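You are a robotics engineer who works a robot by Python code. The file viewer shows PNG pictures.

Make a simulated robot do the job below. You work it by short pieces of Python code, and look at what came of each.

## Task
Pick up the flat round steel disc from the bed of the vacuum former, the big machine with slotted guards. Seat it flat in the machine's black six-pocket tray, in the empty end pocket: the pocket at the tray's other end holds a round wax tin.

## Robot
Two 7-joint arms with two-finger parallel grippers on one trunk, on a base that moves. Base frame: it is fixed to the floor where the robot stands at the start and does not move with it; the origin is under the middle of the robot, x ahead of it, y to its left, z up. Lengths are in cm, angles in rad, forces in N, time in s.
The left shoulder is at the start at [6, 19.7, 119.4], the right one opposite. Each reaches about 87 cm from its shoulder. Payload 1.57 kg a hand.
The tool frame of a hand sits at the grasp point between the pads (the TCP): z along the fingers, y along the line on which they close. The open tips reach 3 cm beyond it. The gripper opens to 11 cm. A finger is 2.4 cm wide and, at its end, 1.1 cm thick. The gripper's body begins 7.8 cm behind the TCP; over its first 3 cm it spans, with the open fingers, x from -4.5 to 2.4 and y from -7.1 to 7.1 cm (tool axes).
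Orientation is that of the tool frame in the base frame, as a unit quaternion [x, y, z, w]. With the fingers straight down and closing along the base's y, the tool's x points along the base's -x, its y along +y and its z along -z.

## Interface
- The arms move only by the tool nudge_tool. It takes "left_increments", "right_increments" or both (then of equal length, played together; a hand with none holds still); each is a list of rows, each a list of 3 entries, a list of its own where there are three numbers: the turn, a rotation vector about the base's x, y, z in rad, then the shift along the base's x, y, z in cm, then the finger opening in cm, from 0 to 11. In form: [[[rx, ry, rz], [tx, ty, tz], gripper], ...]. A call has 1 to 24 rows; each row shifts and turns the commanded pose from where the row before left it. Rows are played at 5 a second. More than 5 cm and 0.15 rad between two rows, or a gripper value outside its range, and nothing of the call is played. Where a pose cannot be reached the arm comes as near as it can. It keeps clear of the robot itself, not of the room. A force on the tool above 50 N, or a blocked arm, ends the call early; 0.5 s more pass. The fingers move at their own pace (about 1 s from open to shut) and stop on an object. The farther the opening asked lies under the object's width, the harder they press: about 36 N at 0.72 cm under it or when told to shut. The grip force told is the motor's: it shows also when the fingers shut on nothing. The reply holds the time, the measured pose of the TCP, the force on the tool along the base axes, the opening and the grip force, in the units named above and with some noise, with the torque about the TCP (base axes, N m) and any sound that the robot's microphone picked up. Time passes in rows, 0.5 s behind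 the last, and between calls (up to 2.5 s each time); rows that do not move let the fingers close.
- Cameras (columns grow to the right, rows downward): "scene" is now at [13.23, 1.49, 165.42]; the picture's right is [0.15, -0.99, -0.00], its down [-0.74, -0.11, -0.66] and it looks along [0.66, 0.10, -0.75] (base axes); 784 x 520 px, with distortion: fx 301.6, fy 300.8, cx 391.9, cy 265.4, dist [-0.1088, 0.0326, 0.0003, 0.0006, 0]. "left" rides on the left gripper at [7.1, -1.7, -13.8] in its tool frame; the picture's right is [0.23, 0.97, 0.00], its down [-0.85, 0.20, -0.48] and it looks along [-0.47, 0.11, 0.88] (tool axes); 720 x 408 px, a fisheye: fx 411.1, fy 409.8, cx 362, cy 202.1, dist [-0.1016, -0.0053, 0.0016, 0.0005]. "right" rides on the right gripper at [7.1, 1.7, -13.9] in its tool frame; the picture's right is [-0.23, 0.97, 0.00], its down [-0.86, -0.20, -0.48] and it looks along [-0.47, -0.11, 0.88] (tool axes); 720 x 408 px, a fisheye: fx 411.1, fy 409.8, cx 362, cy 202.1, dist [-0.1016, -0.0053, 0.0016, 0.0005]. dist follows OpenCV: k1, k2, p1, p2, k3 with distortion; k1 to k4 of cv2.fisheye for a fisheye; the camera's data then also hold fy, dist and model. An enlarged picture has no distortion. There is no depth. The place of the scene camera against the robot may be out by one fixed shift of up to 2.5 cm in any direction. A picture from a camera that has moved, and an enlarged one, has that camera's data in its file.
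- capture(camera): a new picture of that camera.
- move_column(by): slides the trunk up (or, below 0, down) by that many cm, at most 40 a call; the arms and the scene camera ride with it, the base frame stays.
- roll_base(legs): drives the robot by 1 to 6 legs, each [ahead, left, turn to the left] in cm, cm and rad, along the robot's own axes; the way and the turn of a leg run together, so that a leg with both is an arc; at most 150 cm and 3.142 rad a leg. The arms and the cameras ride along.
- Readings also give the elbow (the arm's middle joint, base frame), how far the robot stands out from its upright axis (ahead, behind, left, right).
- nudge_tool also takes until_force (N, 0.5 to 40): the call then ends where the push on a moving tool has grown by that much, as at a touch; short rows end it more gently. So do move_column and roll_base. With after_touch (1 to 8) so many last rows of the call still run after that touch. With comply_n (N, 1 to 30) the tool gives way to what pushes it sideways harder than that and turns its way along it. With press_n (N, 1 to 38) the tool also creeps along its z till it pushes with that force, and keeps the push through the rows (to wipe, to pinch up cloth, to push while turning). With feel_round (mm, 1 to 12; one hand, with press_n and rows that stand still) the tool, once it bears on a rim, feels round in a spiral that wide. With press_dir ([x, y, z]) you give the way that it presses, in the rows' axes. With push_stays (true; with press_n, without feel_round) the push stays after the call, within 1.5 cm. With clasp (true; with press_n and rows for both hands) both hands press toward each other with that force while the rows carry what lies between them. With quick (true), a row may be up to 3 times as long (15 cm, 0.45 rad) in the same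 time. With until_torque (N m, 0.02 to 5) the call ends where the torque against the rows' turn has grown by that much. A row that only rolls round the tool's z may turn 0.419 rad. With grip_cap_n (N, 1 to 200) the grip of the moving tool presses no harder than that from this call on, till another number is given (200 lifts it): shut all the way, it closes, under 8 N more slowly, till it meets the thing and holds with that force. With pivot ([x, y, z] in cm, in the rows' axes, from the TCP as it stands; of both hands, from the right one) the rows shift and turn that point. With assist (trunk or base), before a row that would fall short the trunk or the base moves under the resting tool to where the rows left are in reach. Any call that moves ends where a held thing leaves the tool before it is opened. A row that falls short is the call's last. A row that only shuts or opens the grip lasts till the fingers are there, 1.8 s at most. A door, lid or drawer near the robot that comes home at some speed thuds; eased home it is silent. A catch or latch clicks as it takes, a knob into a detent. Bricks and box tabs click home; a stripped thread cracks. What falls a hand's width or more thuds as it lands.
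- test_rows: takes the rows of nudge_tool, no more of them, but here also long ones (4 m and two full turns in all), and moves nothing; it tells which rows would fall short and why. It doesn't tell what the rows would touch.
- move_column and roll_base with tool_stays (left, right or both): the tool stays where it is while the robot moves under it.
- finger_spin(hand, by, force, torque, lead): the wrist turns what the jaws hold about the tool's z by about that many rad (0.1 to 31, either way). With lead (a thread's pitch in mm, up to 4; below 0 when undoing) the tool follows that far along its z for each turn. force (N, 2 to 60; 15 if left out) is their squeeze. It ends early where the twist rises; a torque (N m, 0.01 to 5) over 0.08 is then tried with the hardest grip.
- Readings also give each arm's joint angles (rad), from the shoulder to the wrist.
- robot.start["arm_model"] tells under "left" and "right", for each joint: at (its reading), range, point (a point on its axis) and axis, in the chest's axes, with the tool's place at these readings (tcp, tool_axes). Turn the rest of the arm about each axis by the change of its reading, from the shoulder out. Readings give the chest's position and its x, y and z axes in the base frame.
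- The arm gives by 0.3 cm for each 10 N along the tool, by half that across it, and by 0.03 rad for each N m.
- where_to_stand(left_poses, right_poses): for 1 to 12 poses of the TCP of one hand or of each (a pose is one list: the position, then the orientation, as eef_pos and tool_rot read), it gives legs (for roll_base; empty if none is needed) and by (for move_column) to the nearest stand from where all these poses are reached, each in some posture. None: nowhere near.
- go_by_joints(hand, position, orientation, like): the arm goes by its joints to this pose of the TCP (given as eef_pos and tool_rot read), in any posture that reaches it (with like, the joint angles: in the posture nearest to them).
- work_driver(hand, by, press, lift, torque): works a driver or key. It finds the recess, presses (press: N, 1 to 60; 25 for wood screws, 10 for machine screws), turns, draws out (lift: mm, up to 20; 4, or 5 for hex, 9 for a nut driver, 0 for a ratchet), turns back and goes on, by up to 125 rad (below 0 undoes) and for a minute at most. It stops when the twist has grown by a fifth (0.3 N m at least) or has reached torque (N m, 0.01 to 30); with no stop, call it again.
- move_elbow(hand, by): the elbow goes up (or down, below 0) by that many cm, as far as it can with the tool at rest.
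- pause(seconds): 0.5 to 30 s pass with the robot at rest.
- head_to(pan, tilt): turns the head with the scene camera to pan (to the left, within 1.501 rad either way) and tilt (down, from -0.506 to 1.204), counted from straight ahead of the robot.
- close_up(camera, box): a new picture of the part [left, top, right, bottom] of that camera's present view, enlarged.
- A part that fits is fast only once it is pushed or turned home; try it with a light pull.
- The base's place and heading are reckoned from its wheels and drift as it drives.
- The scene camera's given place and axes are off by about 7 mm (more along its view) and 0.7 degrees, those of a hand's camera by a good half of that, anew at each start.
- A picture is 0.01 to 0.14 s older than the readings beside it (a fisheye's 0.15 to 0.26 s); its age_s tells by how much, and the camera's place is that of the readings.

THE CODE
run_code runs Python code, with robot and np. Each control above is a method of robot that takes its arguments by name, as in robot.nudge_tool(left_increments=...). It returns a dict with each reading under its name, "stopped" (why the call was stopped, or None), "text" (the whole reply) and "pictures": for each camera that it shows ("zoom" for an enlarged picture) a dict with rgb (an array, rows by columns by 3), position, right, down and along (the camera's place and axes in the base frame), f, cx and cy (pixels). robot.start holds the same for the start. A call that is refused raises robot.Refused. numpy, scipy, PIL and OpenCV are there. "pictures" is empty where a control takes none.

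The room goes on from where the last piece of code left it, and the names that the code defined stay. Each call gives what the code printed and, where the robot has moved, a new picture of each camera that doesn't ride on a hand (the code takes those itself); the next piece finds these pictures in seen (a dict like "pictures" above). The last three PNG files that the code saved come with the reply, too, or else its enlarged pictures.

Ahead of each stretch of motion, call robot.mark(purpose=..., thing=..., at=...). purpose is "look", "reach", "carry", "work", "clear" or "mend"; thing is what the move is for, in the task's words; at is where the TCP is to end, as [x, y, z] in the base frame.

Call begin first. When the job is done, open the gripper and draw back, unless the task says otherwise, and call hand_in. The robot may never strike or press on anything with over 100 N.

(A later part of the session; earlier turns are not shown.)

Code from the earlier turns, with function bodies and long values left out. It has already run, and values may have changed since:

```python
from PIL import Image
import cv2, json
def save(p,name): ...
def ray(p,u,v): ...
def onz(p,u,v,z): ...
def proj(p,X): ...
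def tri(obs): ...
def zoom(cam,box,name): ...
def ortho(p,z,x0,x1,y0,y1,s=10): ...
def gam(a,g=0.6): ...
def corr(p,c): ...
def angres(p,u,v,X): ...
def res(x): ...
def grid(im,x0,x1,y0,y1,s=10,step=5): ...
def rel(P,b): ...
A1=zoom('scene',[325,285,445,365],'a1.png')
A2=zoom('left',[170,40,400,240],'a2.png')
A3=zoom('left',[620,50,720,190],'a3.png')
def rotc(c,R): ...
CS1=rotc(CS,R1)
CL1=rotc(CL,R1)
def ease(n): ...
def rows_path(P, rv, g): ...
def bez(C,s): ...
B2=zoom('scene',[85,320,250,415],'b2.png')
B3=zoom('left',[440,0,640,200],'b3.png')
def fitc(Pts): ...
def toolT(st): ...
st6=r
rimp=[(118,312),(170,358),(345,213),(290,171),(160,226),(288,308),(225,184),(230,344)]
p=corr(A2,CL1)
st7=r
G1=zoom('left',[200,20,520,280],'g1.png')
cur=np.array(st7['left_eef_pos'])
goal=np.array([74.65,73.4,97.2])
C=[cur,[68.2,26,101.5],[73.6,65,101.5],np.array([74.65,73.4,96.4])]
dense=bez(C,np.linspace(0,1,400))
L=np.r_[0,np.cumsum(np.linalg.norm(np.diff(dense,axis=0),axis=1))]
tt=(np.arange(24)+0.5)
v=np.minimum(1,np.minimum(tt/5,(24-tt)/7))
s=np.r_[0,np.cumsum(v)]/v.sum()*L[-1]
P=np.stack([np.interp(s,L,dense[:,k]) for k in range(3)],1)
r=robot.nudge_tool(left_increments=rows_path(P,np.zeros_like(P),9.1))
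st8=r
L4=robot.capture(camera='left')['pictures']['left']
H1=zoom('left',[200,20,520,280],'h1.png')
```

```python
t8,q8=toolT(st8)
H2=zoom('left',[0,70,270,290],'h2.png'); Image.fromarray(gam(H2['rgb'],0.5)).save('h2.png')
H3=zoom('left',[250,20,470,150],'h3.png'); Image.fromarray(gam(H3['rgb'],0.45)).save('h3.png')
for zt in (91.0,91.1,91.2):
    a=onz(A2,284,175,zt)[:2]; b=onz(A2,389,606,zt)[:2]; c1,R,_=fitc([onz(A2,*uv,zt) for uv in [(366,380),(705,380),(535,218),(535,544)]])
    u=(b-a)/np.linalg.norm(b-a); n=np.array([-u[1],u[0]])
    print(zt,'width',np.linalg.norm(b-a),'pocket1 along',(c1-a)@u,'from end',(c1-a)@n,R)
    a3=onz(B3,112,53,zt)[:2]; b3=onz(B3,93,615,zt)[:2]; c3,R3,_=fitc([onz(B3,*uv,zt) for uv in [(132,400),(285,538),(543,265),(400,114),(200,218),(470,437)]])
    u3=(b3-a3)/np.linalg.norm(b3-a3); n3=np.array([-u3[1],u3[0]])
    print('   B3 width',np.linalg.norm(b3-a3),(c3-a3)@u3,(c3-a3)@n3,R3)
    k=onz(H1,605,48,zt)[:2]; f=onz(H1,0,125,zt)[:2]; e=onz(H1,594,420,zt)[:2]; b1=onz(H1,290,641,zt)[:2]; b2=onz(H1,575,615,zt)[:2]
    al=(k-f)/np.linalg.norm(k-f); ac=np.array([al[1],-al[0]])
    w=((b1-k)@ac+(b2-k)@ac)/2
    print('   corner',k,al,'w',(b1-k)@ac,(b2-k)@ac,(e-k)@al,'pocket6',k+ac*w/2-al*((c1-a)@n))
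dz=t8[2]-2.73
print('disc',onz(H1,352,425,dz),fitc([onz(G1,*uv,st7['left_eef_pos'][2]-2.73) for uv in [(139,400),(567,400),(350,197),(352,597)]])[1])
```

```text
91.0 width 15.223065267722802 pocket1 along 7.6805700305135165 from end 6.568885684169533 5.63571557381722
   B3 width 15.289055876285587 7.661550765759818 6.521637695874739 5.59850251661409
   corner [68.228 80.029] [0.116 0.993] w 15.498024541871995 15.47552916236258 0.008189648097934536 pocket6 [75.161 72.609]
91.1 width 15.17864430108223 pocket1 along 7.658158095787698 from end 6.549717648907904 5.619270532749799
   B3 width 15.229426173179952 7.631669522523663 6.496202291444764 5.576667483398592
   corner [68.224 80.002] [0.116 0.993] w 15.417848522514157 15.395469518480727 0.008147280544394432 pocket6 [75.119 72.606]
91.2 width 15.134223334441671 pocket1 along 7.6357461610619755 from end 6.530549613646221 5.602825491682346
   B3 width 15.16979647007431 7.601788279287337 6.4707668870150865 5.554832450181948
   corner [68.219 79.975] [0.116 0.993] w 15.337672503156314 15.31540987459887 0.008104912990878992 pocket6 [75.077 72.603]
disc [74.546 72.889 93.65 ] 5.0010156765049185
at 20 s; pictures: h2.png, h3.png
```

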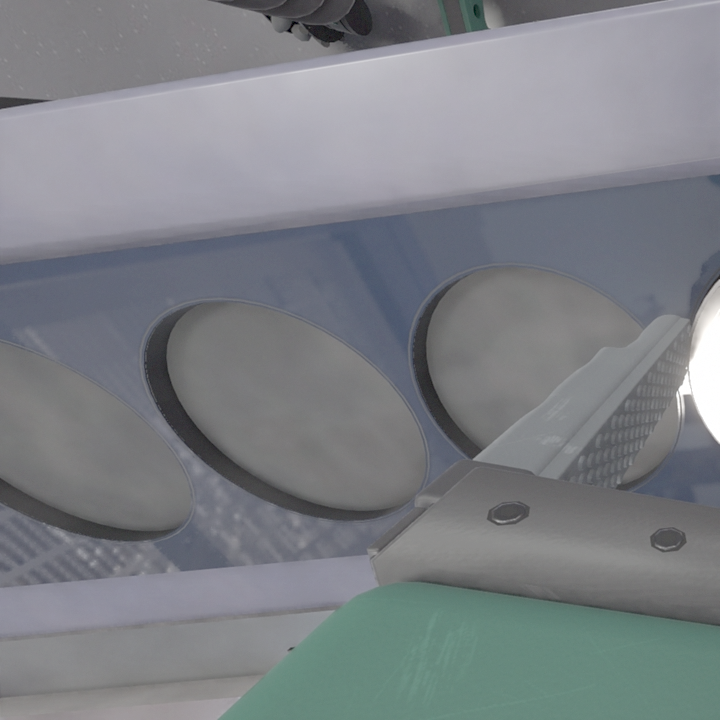

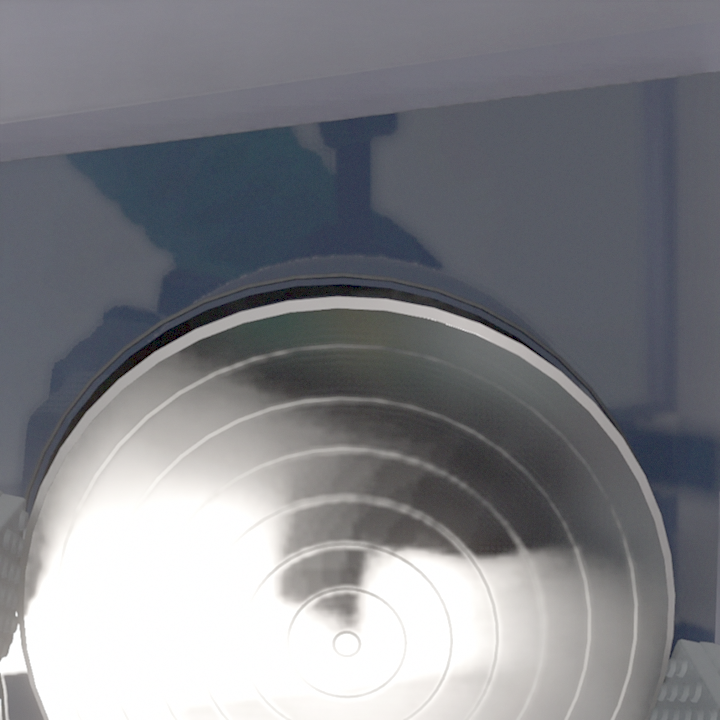

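```python
for zt in (91.0,91.2,91.3):
    c6=fitc([onz(H3,*uv,zt) for uv in [(335,275),(180,313),(100,373),(35,478),(480,307),(560,362),(607,412)]])
    c5=fitc([onz(H2,*uv,zt) for uv in [(408,350),(500,262),(600,291),(684,420),(650,478),(450,447),(432,290)]])
    c4=fitc([onz(H2,*uv,zt) for uv in [(140,360),(212,297),(330,342),(430,465),(350,522),(220,470)]])
    print(zt,c6,c5,c4,2*c5[0]-c4[0])
im=gam(H3['rgb'],0.45).copy()
th=np.linspace(0,2*np.pi,90)
for uv in proj(H3,np.c_[75.07+5.6*np.cos(th),72.6+5.6*np.sin(th),np.full(90,91.2)]): cv2.circle(im,(int(round(uv[0])),int(round(uv[1]))),1,(255,0,0),-1)
Image.fromarray(im).save('h3b.png')
```

```text
91.0 (array([75.097, 72.579]), np.float64(5.6084133929437), np.float64(0.00923983847729577)) (array([73.789, 60.659]), np.float64(5.732199506782884), np.float64(0.07316456709630331)) (array([72.392, 48.841]), np.float64(5.567684534025587), np.float64(0.19588585564866864)) [75.186 72.477]
91.2 (array([75.017, 72.602]), np.float64(5.550385318520741), np.float64(0.009144237458389461)) (array([73.722, 60.806]), np.float64(5.67289066553346), np.float64(0.07240756174610878)) (array([72.34 , 49.111]), np.float64(5.510077865282191), np.float64(0.19385910080491398)) [75.105 72.501]
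91.3 (array([74.977, 72.614]), np.float64(5.521371281309239), np.float64(0.009096436948939772)) (array([73.689, 60.879]), np.float64(5.643236244909199), np.float64(0.07202905907101262)) (array([72.314, 49.245]), np.float64(5.481274530910303), np.float64(0.19284572338304262)) [75.065 72.514]
at 20 s; pictures: h3b.png
```

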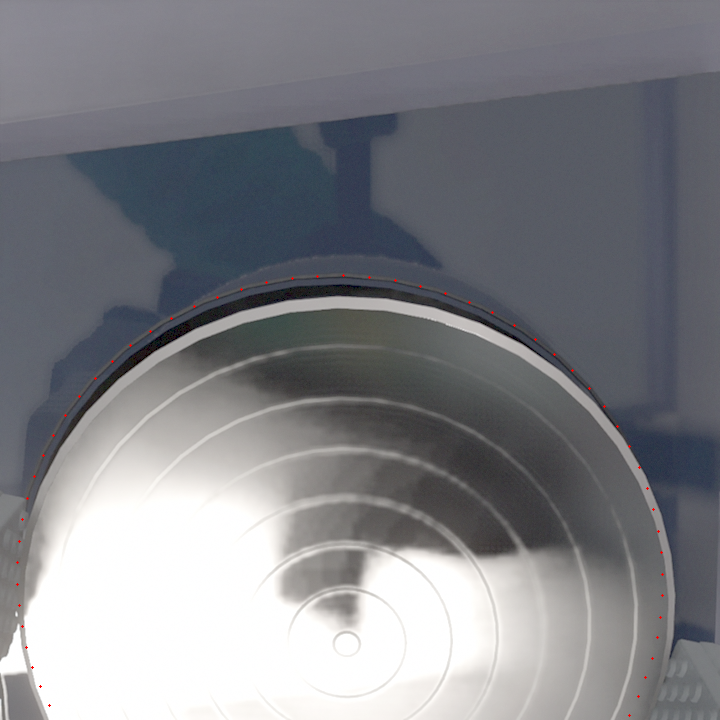

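```python
g=9.1
rows=[[[0,0,0],[0.15,-0.07,-0.3],g],[[0,0,0],[0.2,-0.09,-0.42],g],[[0,0,0],[0.14,-0.06,-0.45],g],[[0,0,0],[0.07,-0.02,-0.4],g],[[0,0,0],[0,0,-0.25],g]]+[[[0,0,0],[0,0,-0.12],g]]*8
r=robot.nudge_tool(left_increments=rows,until_force=2.5)
print(r['stopped']); print(r['text'][:400]); st9=r
I1=zoom('left',[200,20,520,280],'i1.png')
Image.fromarray(gam(I1['rgb'],0.5)).save('i1.png')
I2=zoom('scene',[85,325,185,405],'i2.png')
Image.fromarray(gam(I2['rgb'],0.6)).save('i2.png')
```

```text
stopped in row 9 (left hand): the force on the tool changed by as much as was asked; the commanded pose now lies on the row's line, as far along as the tool got
time: 22.0
left_eef_pos: [75.29, 73.13, 94.19]
left_tool_rot: [0.226, 0.974, 0.001, -0.001]
left_contact_force: [-0.8, 0.7, -2.7]
left_ft_torque: [0.01, 0.02, 0.01]
left_gripper_width: 9.92
left_finger_force: 30.2
left_joint angles: [1.059, 1.084, -0.052, 0.995, 0.049, 1.063, -1.108]
left_elbow: [52.27, 55.55, 130.62]
right_eef_pos: [36.91, -6.8, 109.87]
right_tool_rot: [0.226, 0.974, -0.001, -0.0
at 22 s; pictures: scene, i1.png, i2.png
```

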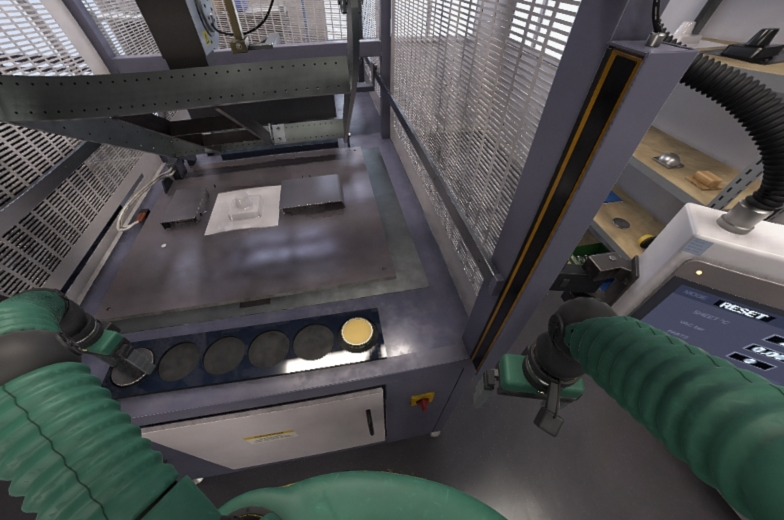

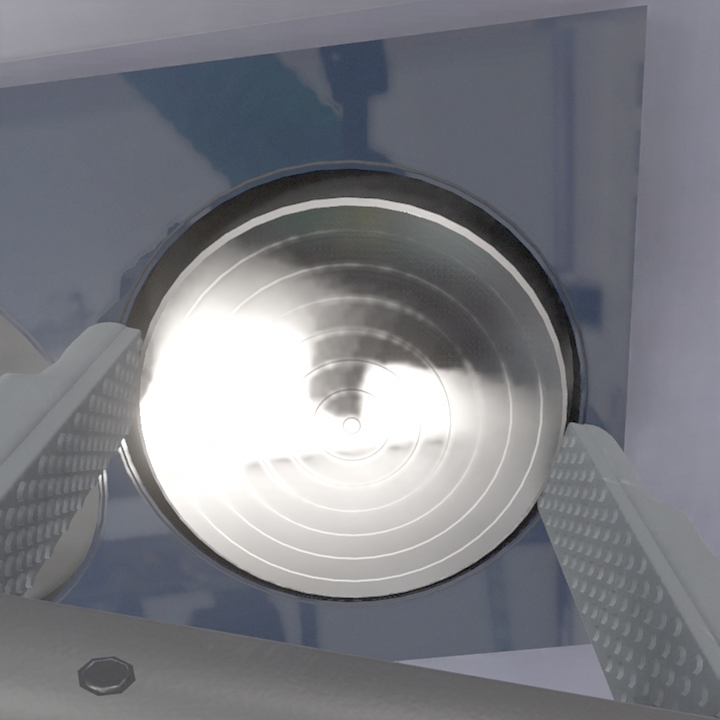

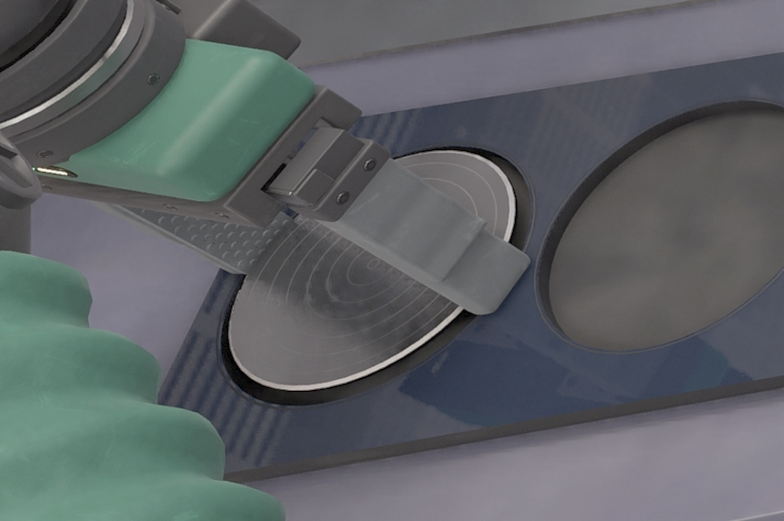

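```python
t9,q9=toolT(st9)
c6=fitc([onz(I1,*uv,t9[2]-3.02) for uv in [(352,160),(190,222),(520,226),(587,390),(352,605),(125,455),(220,566),(490,562),(128,305)]])
d=onz(I1,352,425,t9[2]-2.73); off=c6[0]-d[:2]; print(c6,d,off)
if np.linalg.norm(off)<0.25:
    robot.mark(purpose='clear',thing='flat round steel disc',at=t9.tolist())
    r=robot.nudge_tool(left_increments=[[[0,0,0],[0,0,0],10.3],[[0,0,0],[0,0,0],11]])
    print(r['stopped']); print(r['text']); st10=r
    J1=zoom('left',[200,20,520,280],'j1.png'); Image.fromarray(gam(J1['rgb'],0.6)).save('j1.png')
    J2=zoom('scene',[85,325,185,405],'j2.png'); Image.fromarray(gam(J2['rgb'],0.6)).save('j2.png')
```

```text
(array([75.174, 72.794]), np.float64(5.604755555100326), np.float64(0.032445962458470826)) [75.321 72.791 91.46 ] [-0.147  0.003]
None
time: 22.8
left_eef_pos: [75.28, 73.16, 94.22]
left_tool_rot: [0.227, 0.974, 0.0, -0.003]
left_contact_force: [0.1, 0.2, 0.0]
left_mean force: [0.0, -0.01, -0.51]
left_ft_torque: [0.02, 0.01, 0.05]
left_gripper_width: 11.0
left_finger_force: 0.0
left_joint angles: [1.061, 1.087, -0.052, 0.99, 0.049, 1.066, -1.108]
left_elbow: [52.23, 55.41, 130.75]
right_eef_pos: [36.89, -6.82, 109.87]
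right_tool_rot: [0.226, 0.974, -0.001, -0.001]
right_contact_force: [1.1, -0.6, -0.6]
right_mean force: [0.05, 0.2, -0.18]
right_ft_torque: [-0.01, -0.01, -0.01]
right_gripper_width: 10.98
right_finger_force: 0.0
right_joint angles: [-0.012, -0.077, 0.054, 2.314, 0.005, 0.904, 0.063]
right_elbow: [12.2, 3.39, 150.67]
left joints allow a turn about the tool's z of: [2.094, -4.538]
trunk travel left (down, up): [-68.9, 30.1]
robot x, y, heading: [14.27, 23.52, -0.452]
stands out: [38.3, 30.7, 78.3, 28.9]
chest position: [14.46, 24.02, 119.29]
chest axes: [[0.8978, -0.4405, -0.0015], [0.4405, 0.8978, -0.0021], [0.0023, 0.0013, 1.0]]
head pan, tilt: [0.148, 0.841]
at 23 s; pictures: scene, j1.png, j2.png
```

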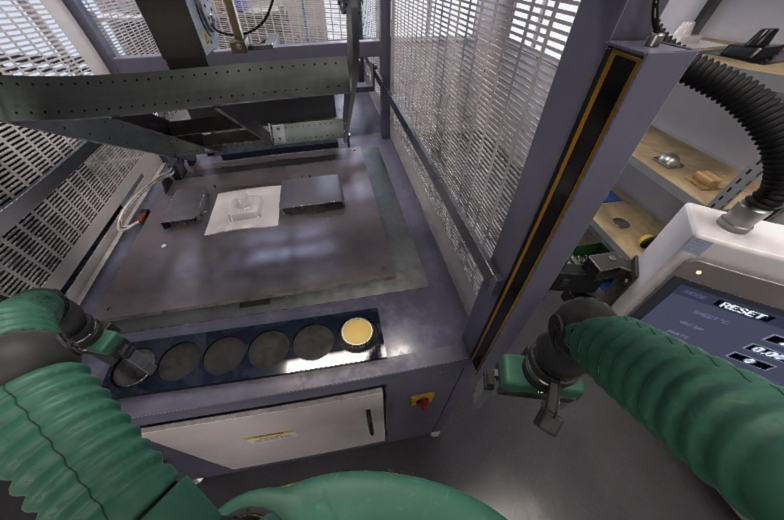

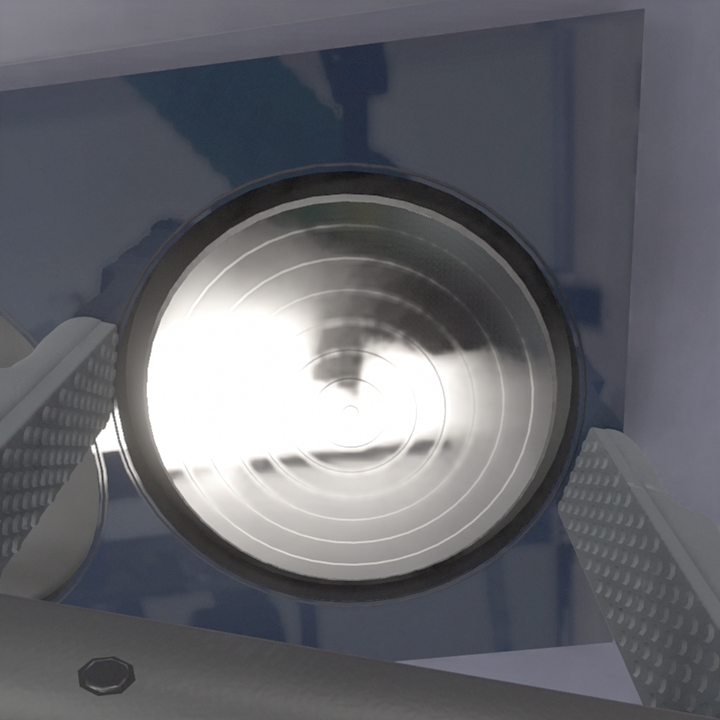

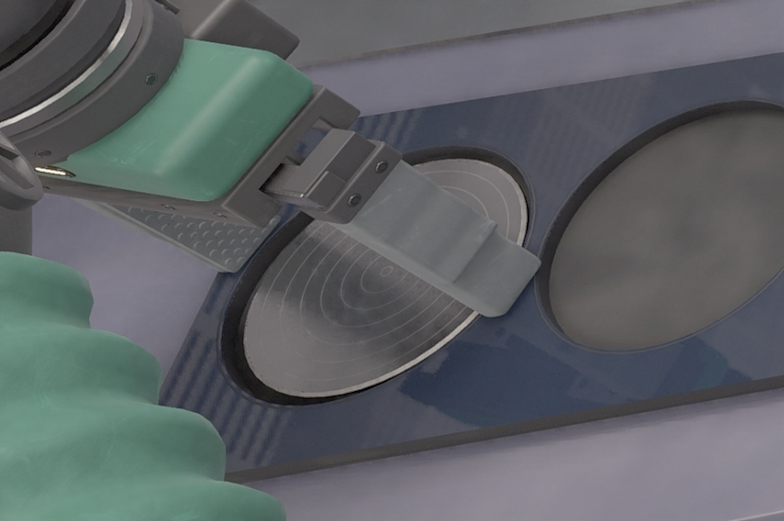

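```python
cur=np.array(st10['left_eef_pos']); goal=np.array([57,72,111.])
robot.mark(purpose='clear',thing='flat round steel disc',at=goal.tolist())
P=bez([cur,cur+[0,0,13],goal],ease(12))
r=robot.nudge_tool(left_increments=rows_path(P,np.zeros_like(P),11))
print(r['stopped']); print(r['text'][:250]); st11=r
L5=robot.capture(camera='left')['pictures']['left']; save(L5,'l5.png')
u,v=proj(L5,[75.1,72.7,91])[0]
K1=zoom('left',[int(u-85),int(v-70),int(u+85),int(v+70)],'k1.png'); Image.fromarray(gam(K1['rgb'],0.6)).save('k1.png')
for z in (90.4,90.6,90.8): print(z,fitc([onz(J1,*uv,z) for uv in [(147,387),(557,387),(350,193),(352,581),(207,250),(497,250),(207,524),(497,524)]]))
```

```text
None
time: 25.8
left_eef_pos: [57.08, 72.06, 111.1]
left_tool_rot: [0.227, 0.974, -0.001, -0.002]
left_contact_force: [-1.2, -0.5, -0.2]
left_ft_torque: [-0.01, -0.01, 0.0]
left_gripper_width: 11.0
left_finger_force: 0.2
left_joint angles: [1.234, 0.375, 
90.4 (array([75.402, 72.781]), np.float64(5.104409478989703), np.float64(0.02871326370572894))
90.6 (array([75.321, 72.804]), np.float64(5.047281225169192), np.float64(0.028391906529390956))
90.8 (array([75.24 , 72.826]), np.float64(4.990152971345729), np.float64(0.02807054935305543))
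at 26 s; pictures: scene, l5.png, k1.png
```

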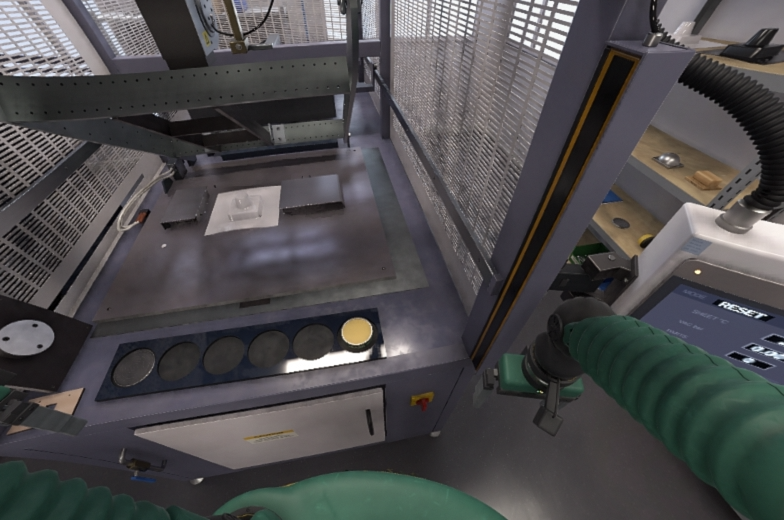

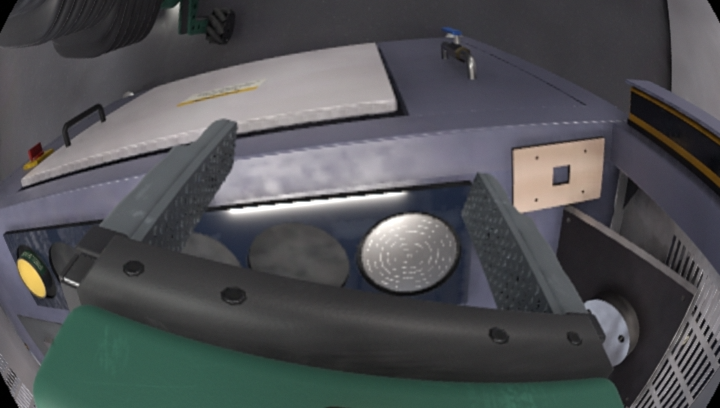

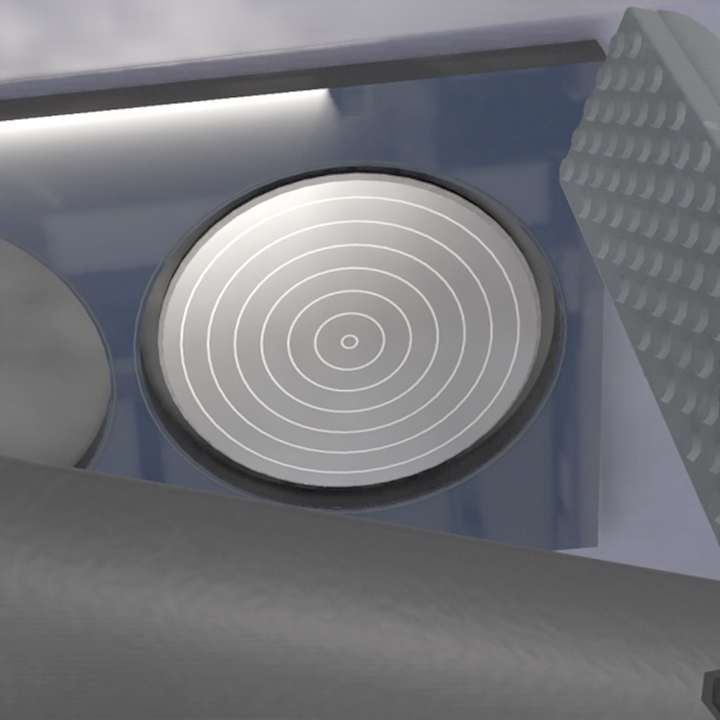

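Request:
hand_in()

```text
Handed in.
```

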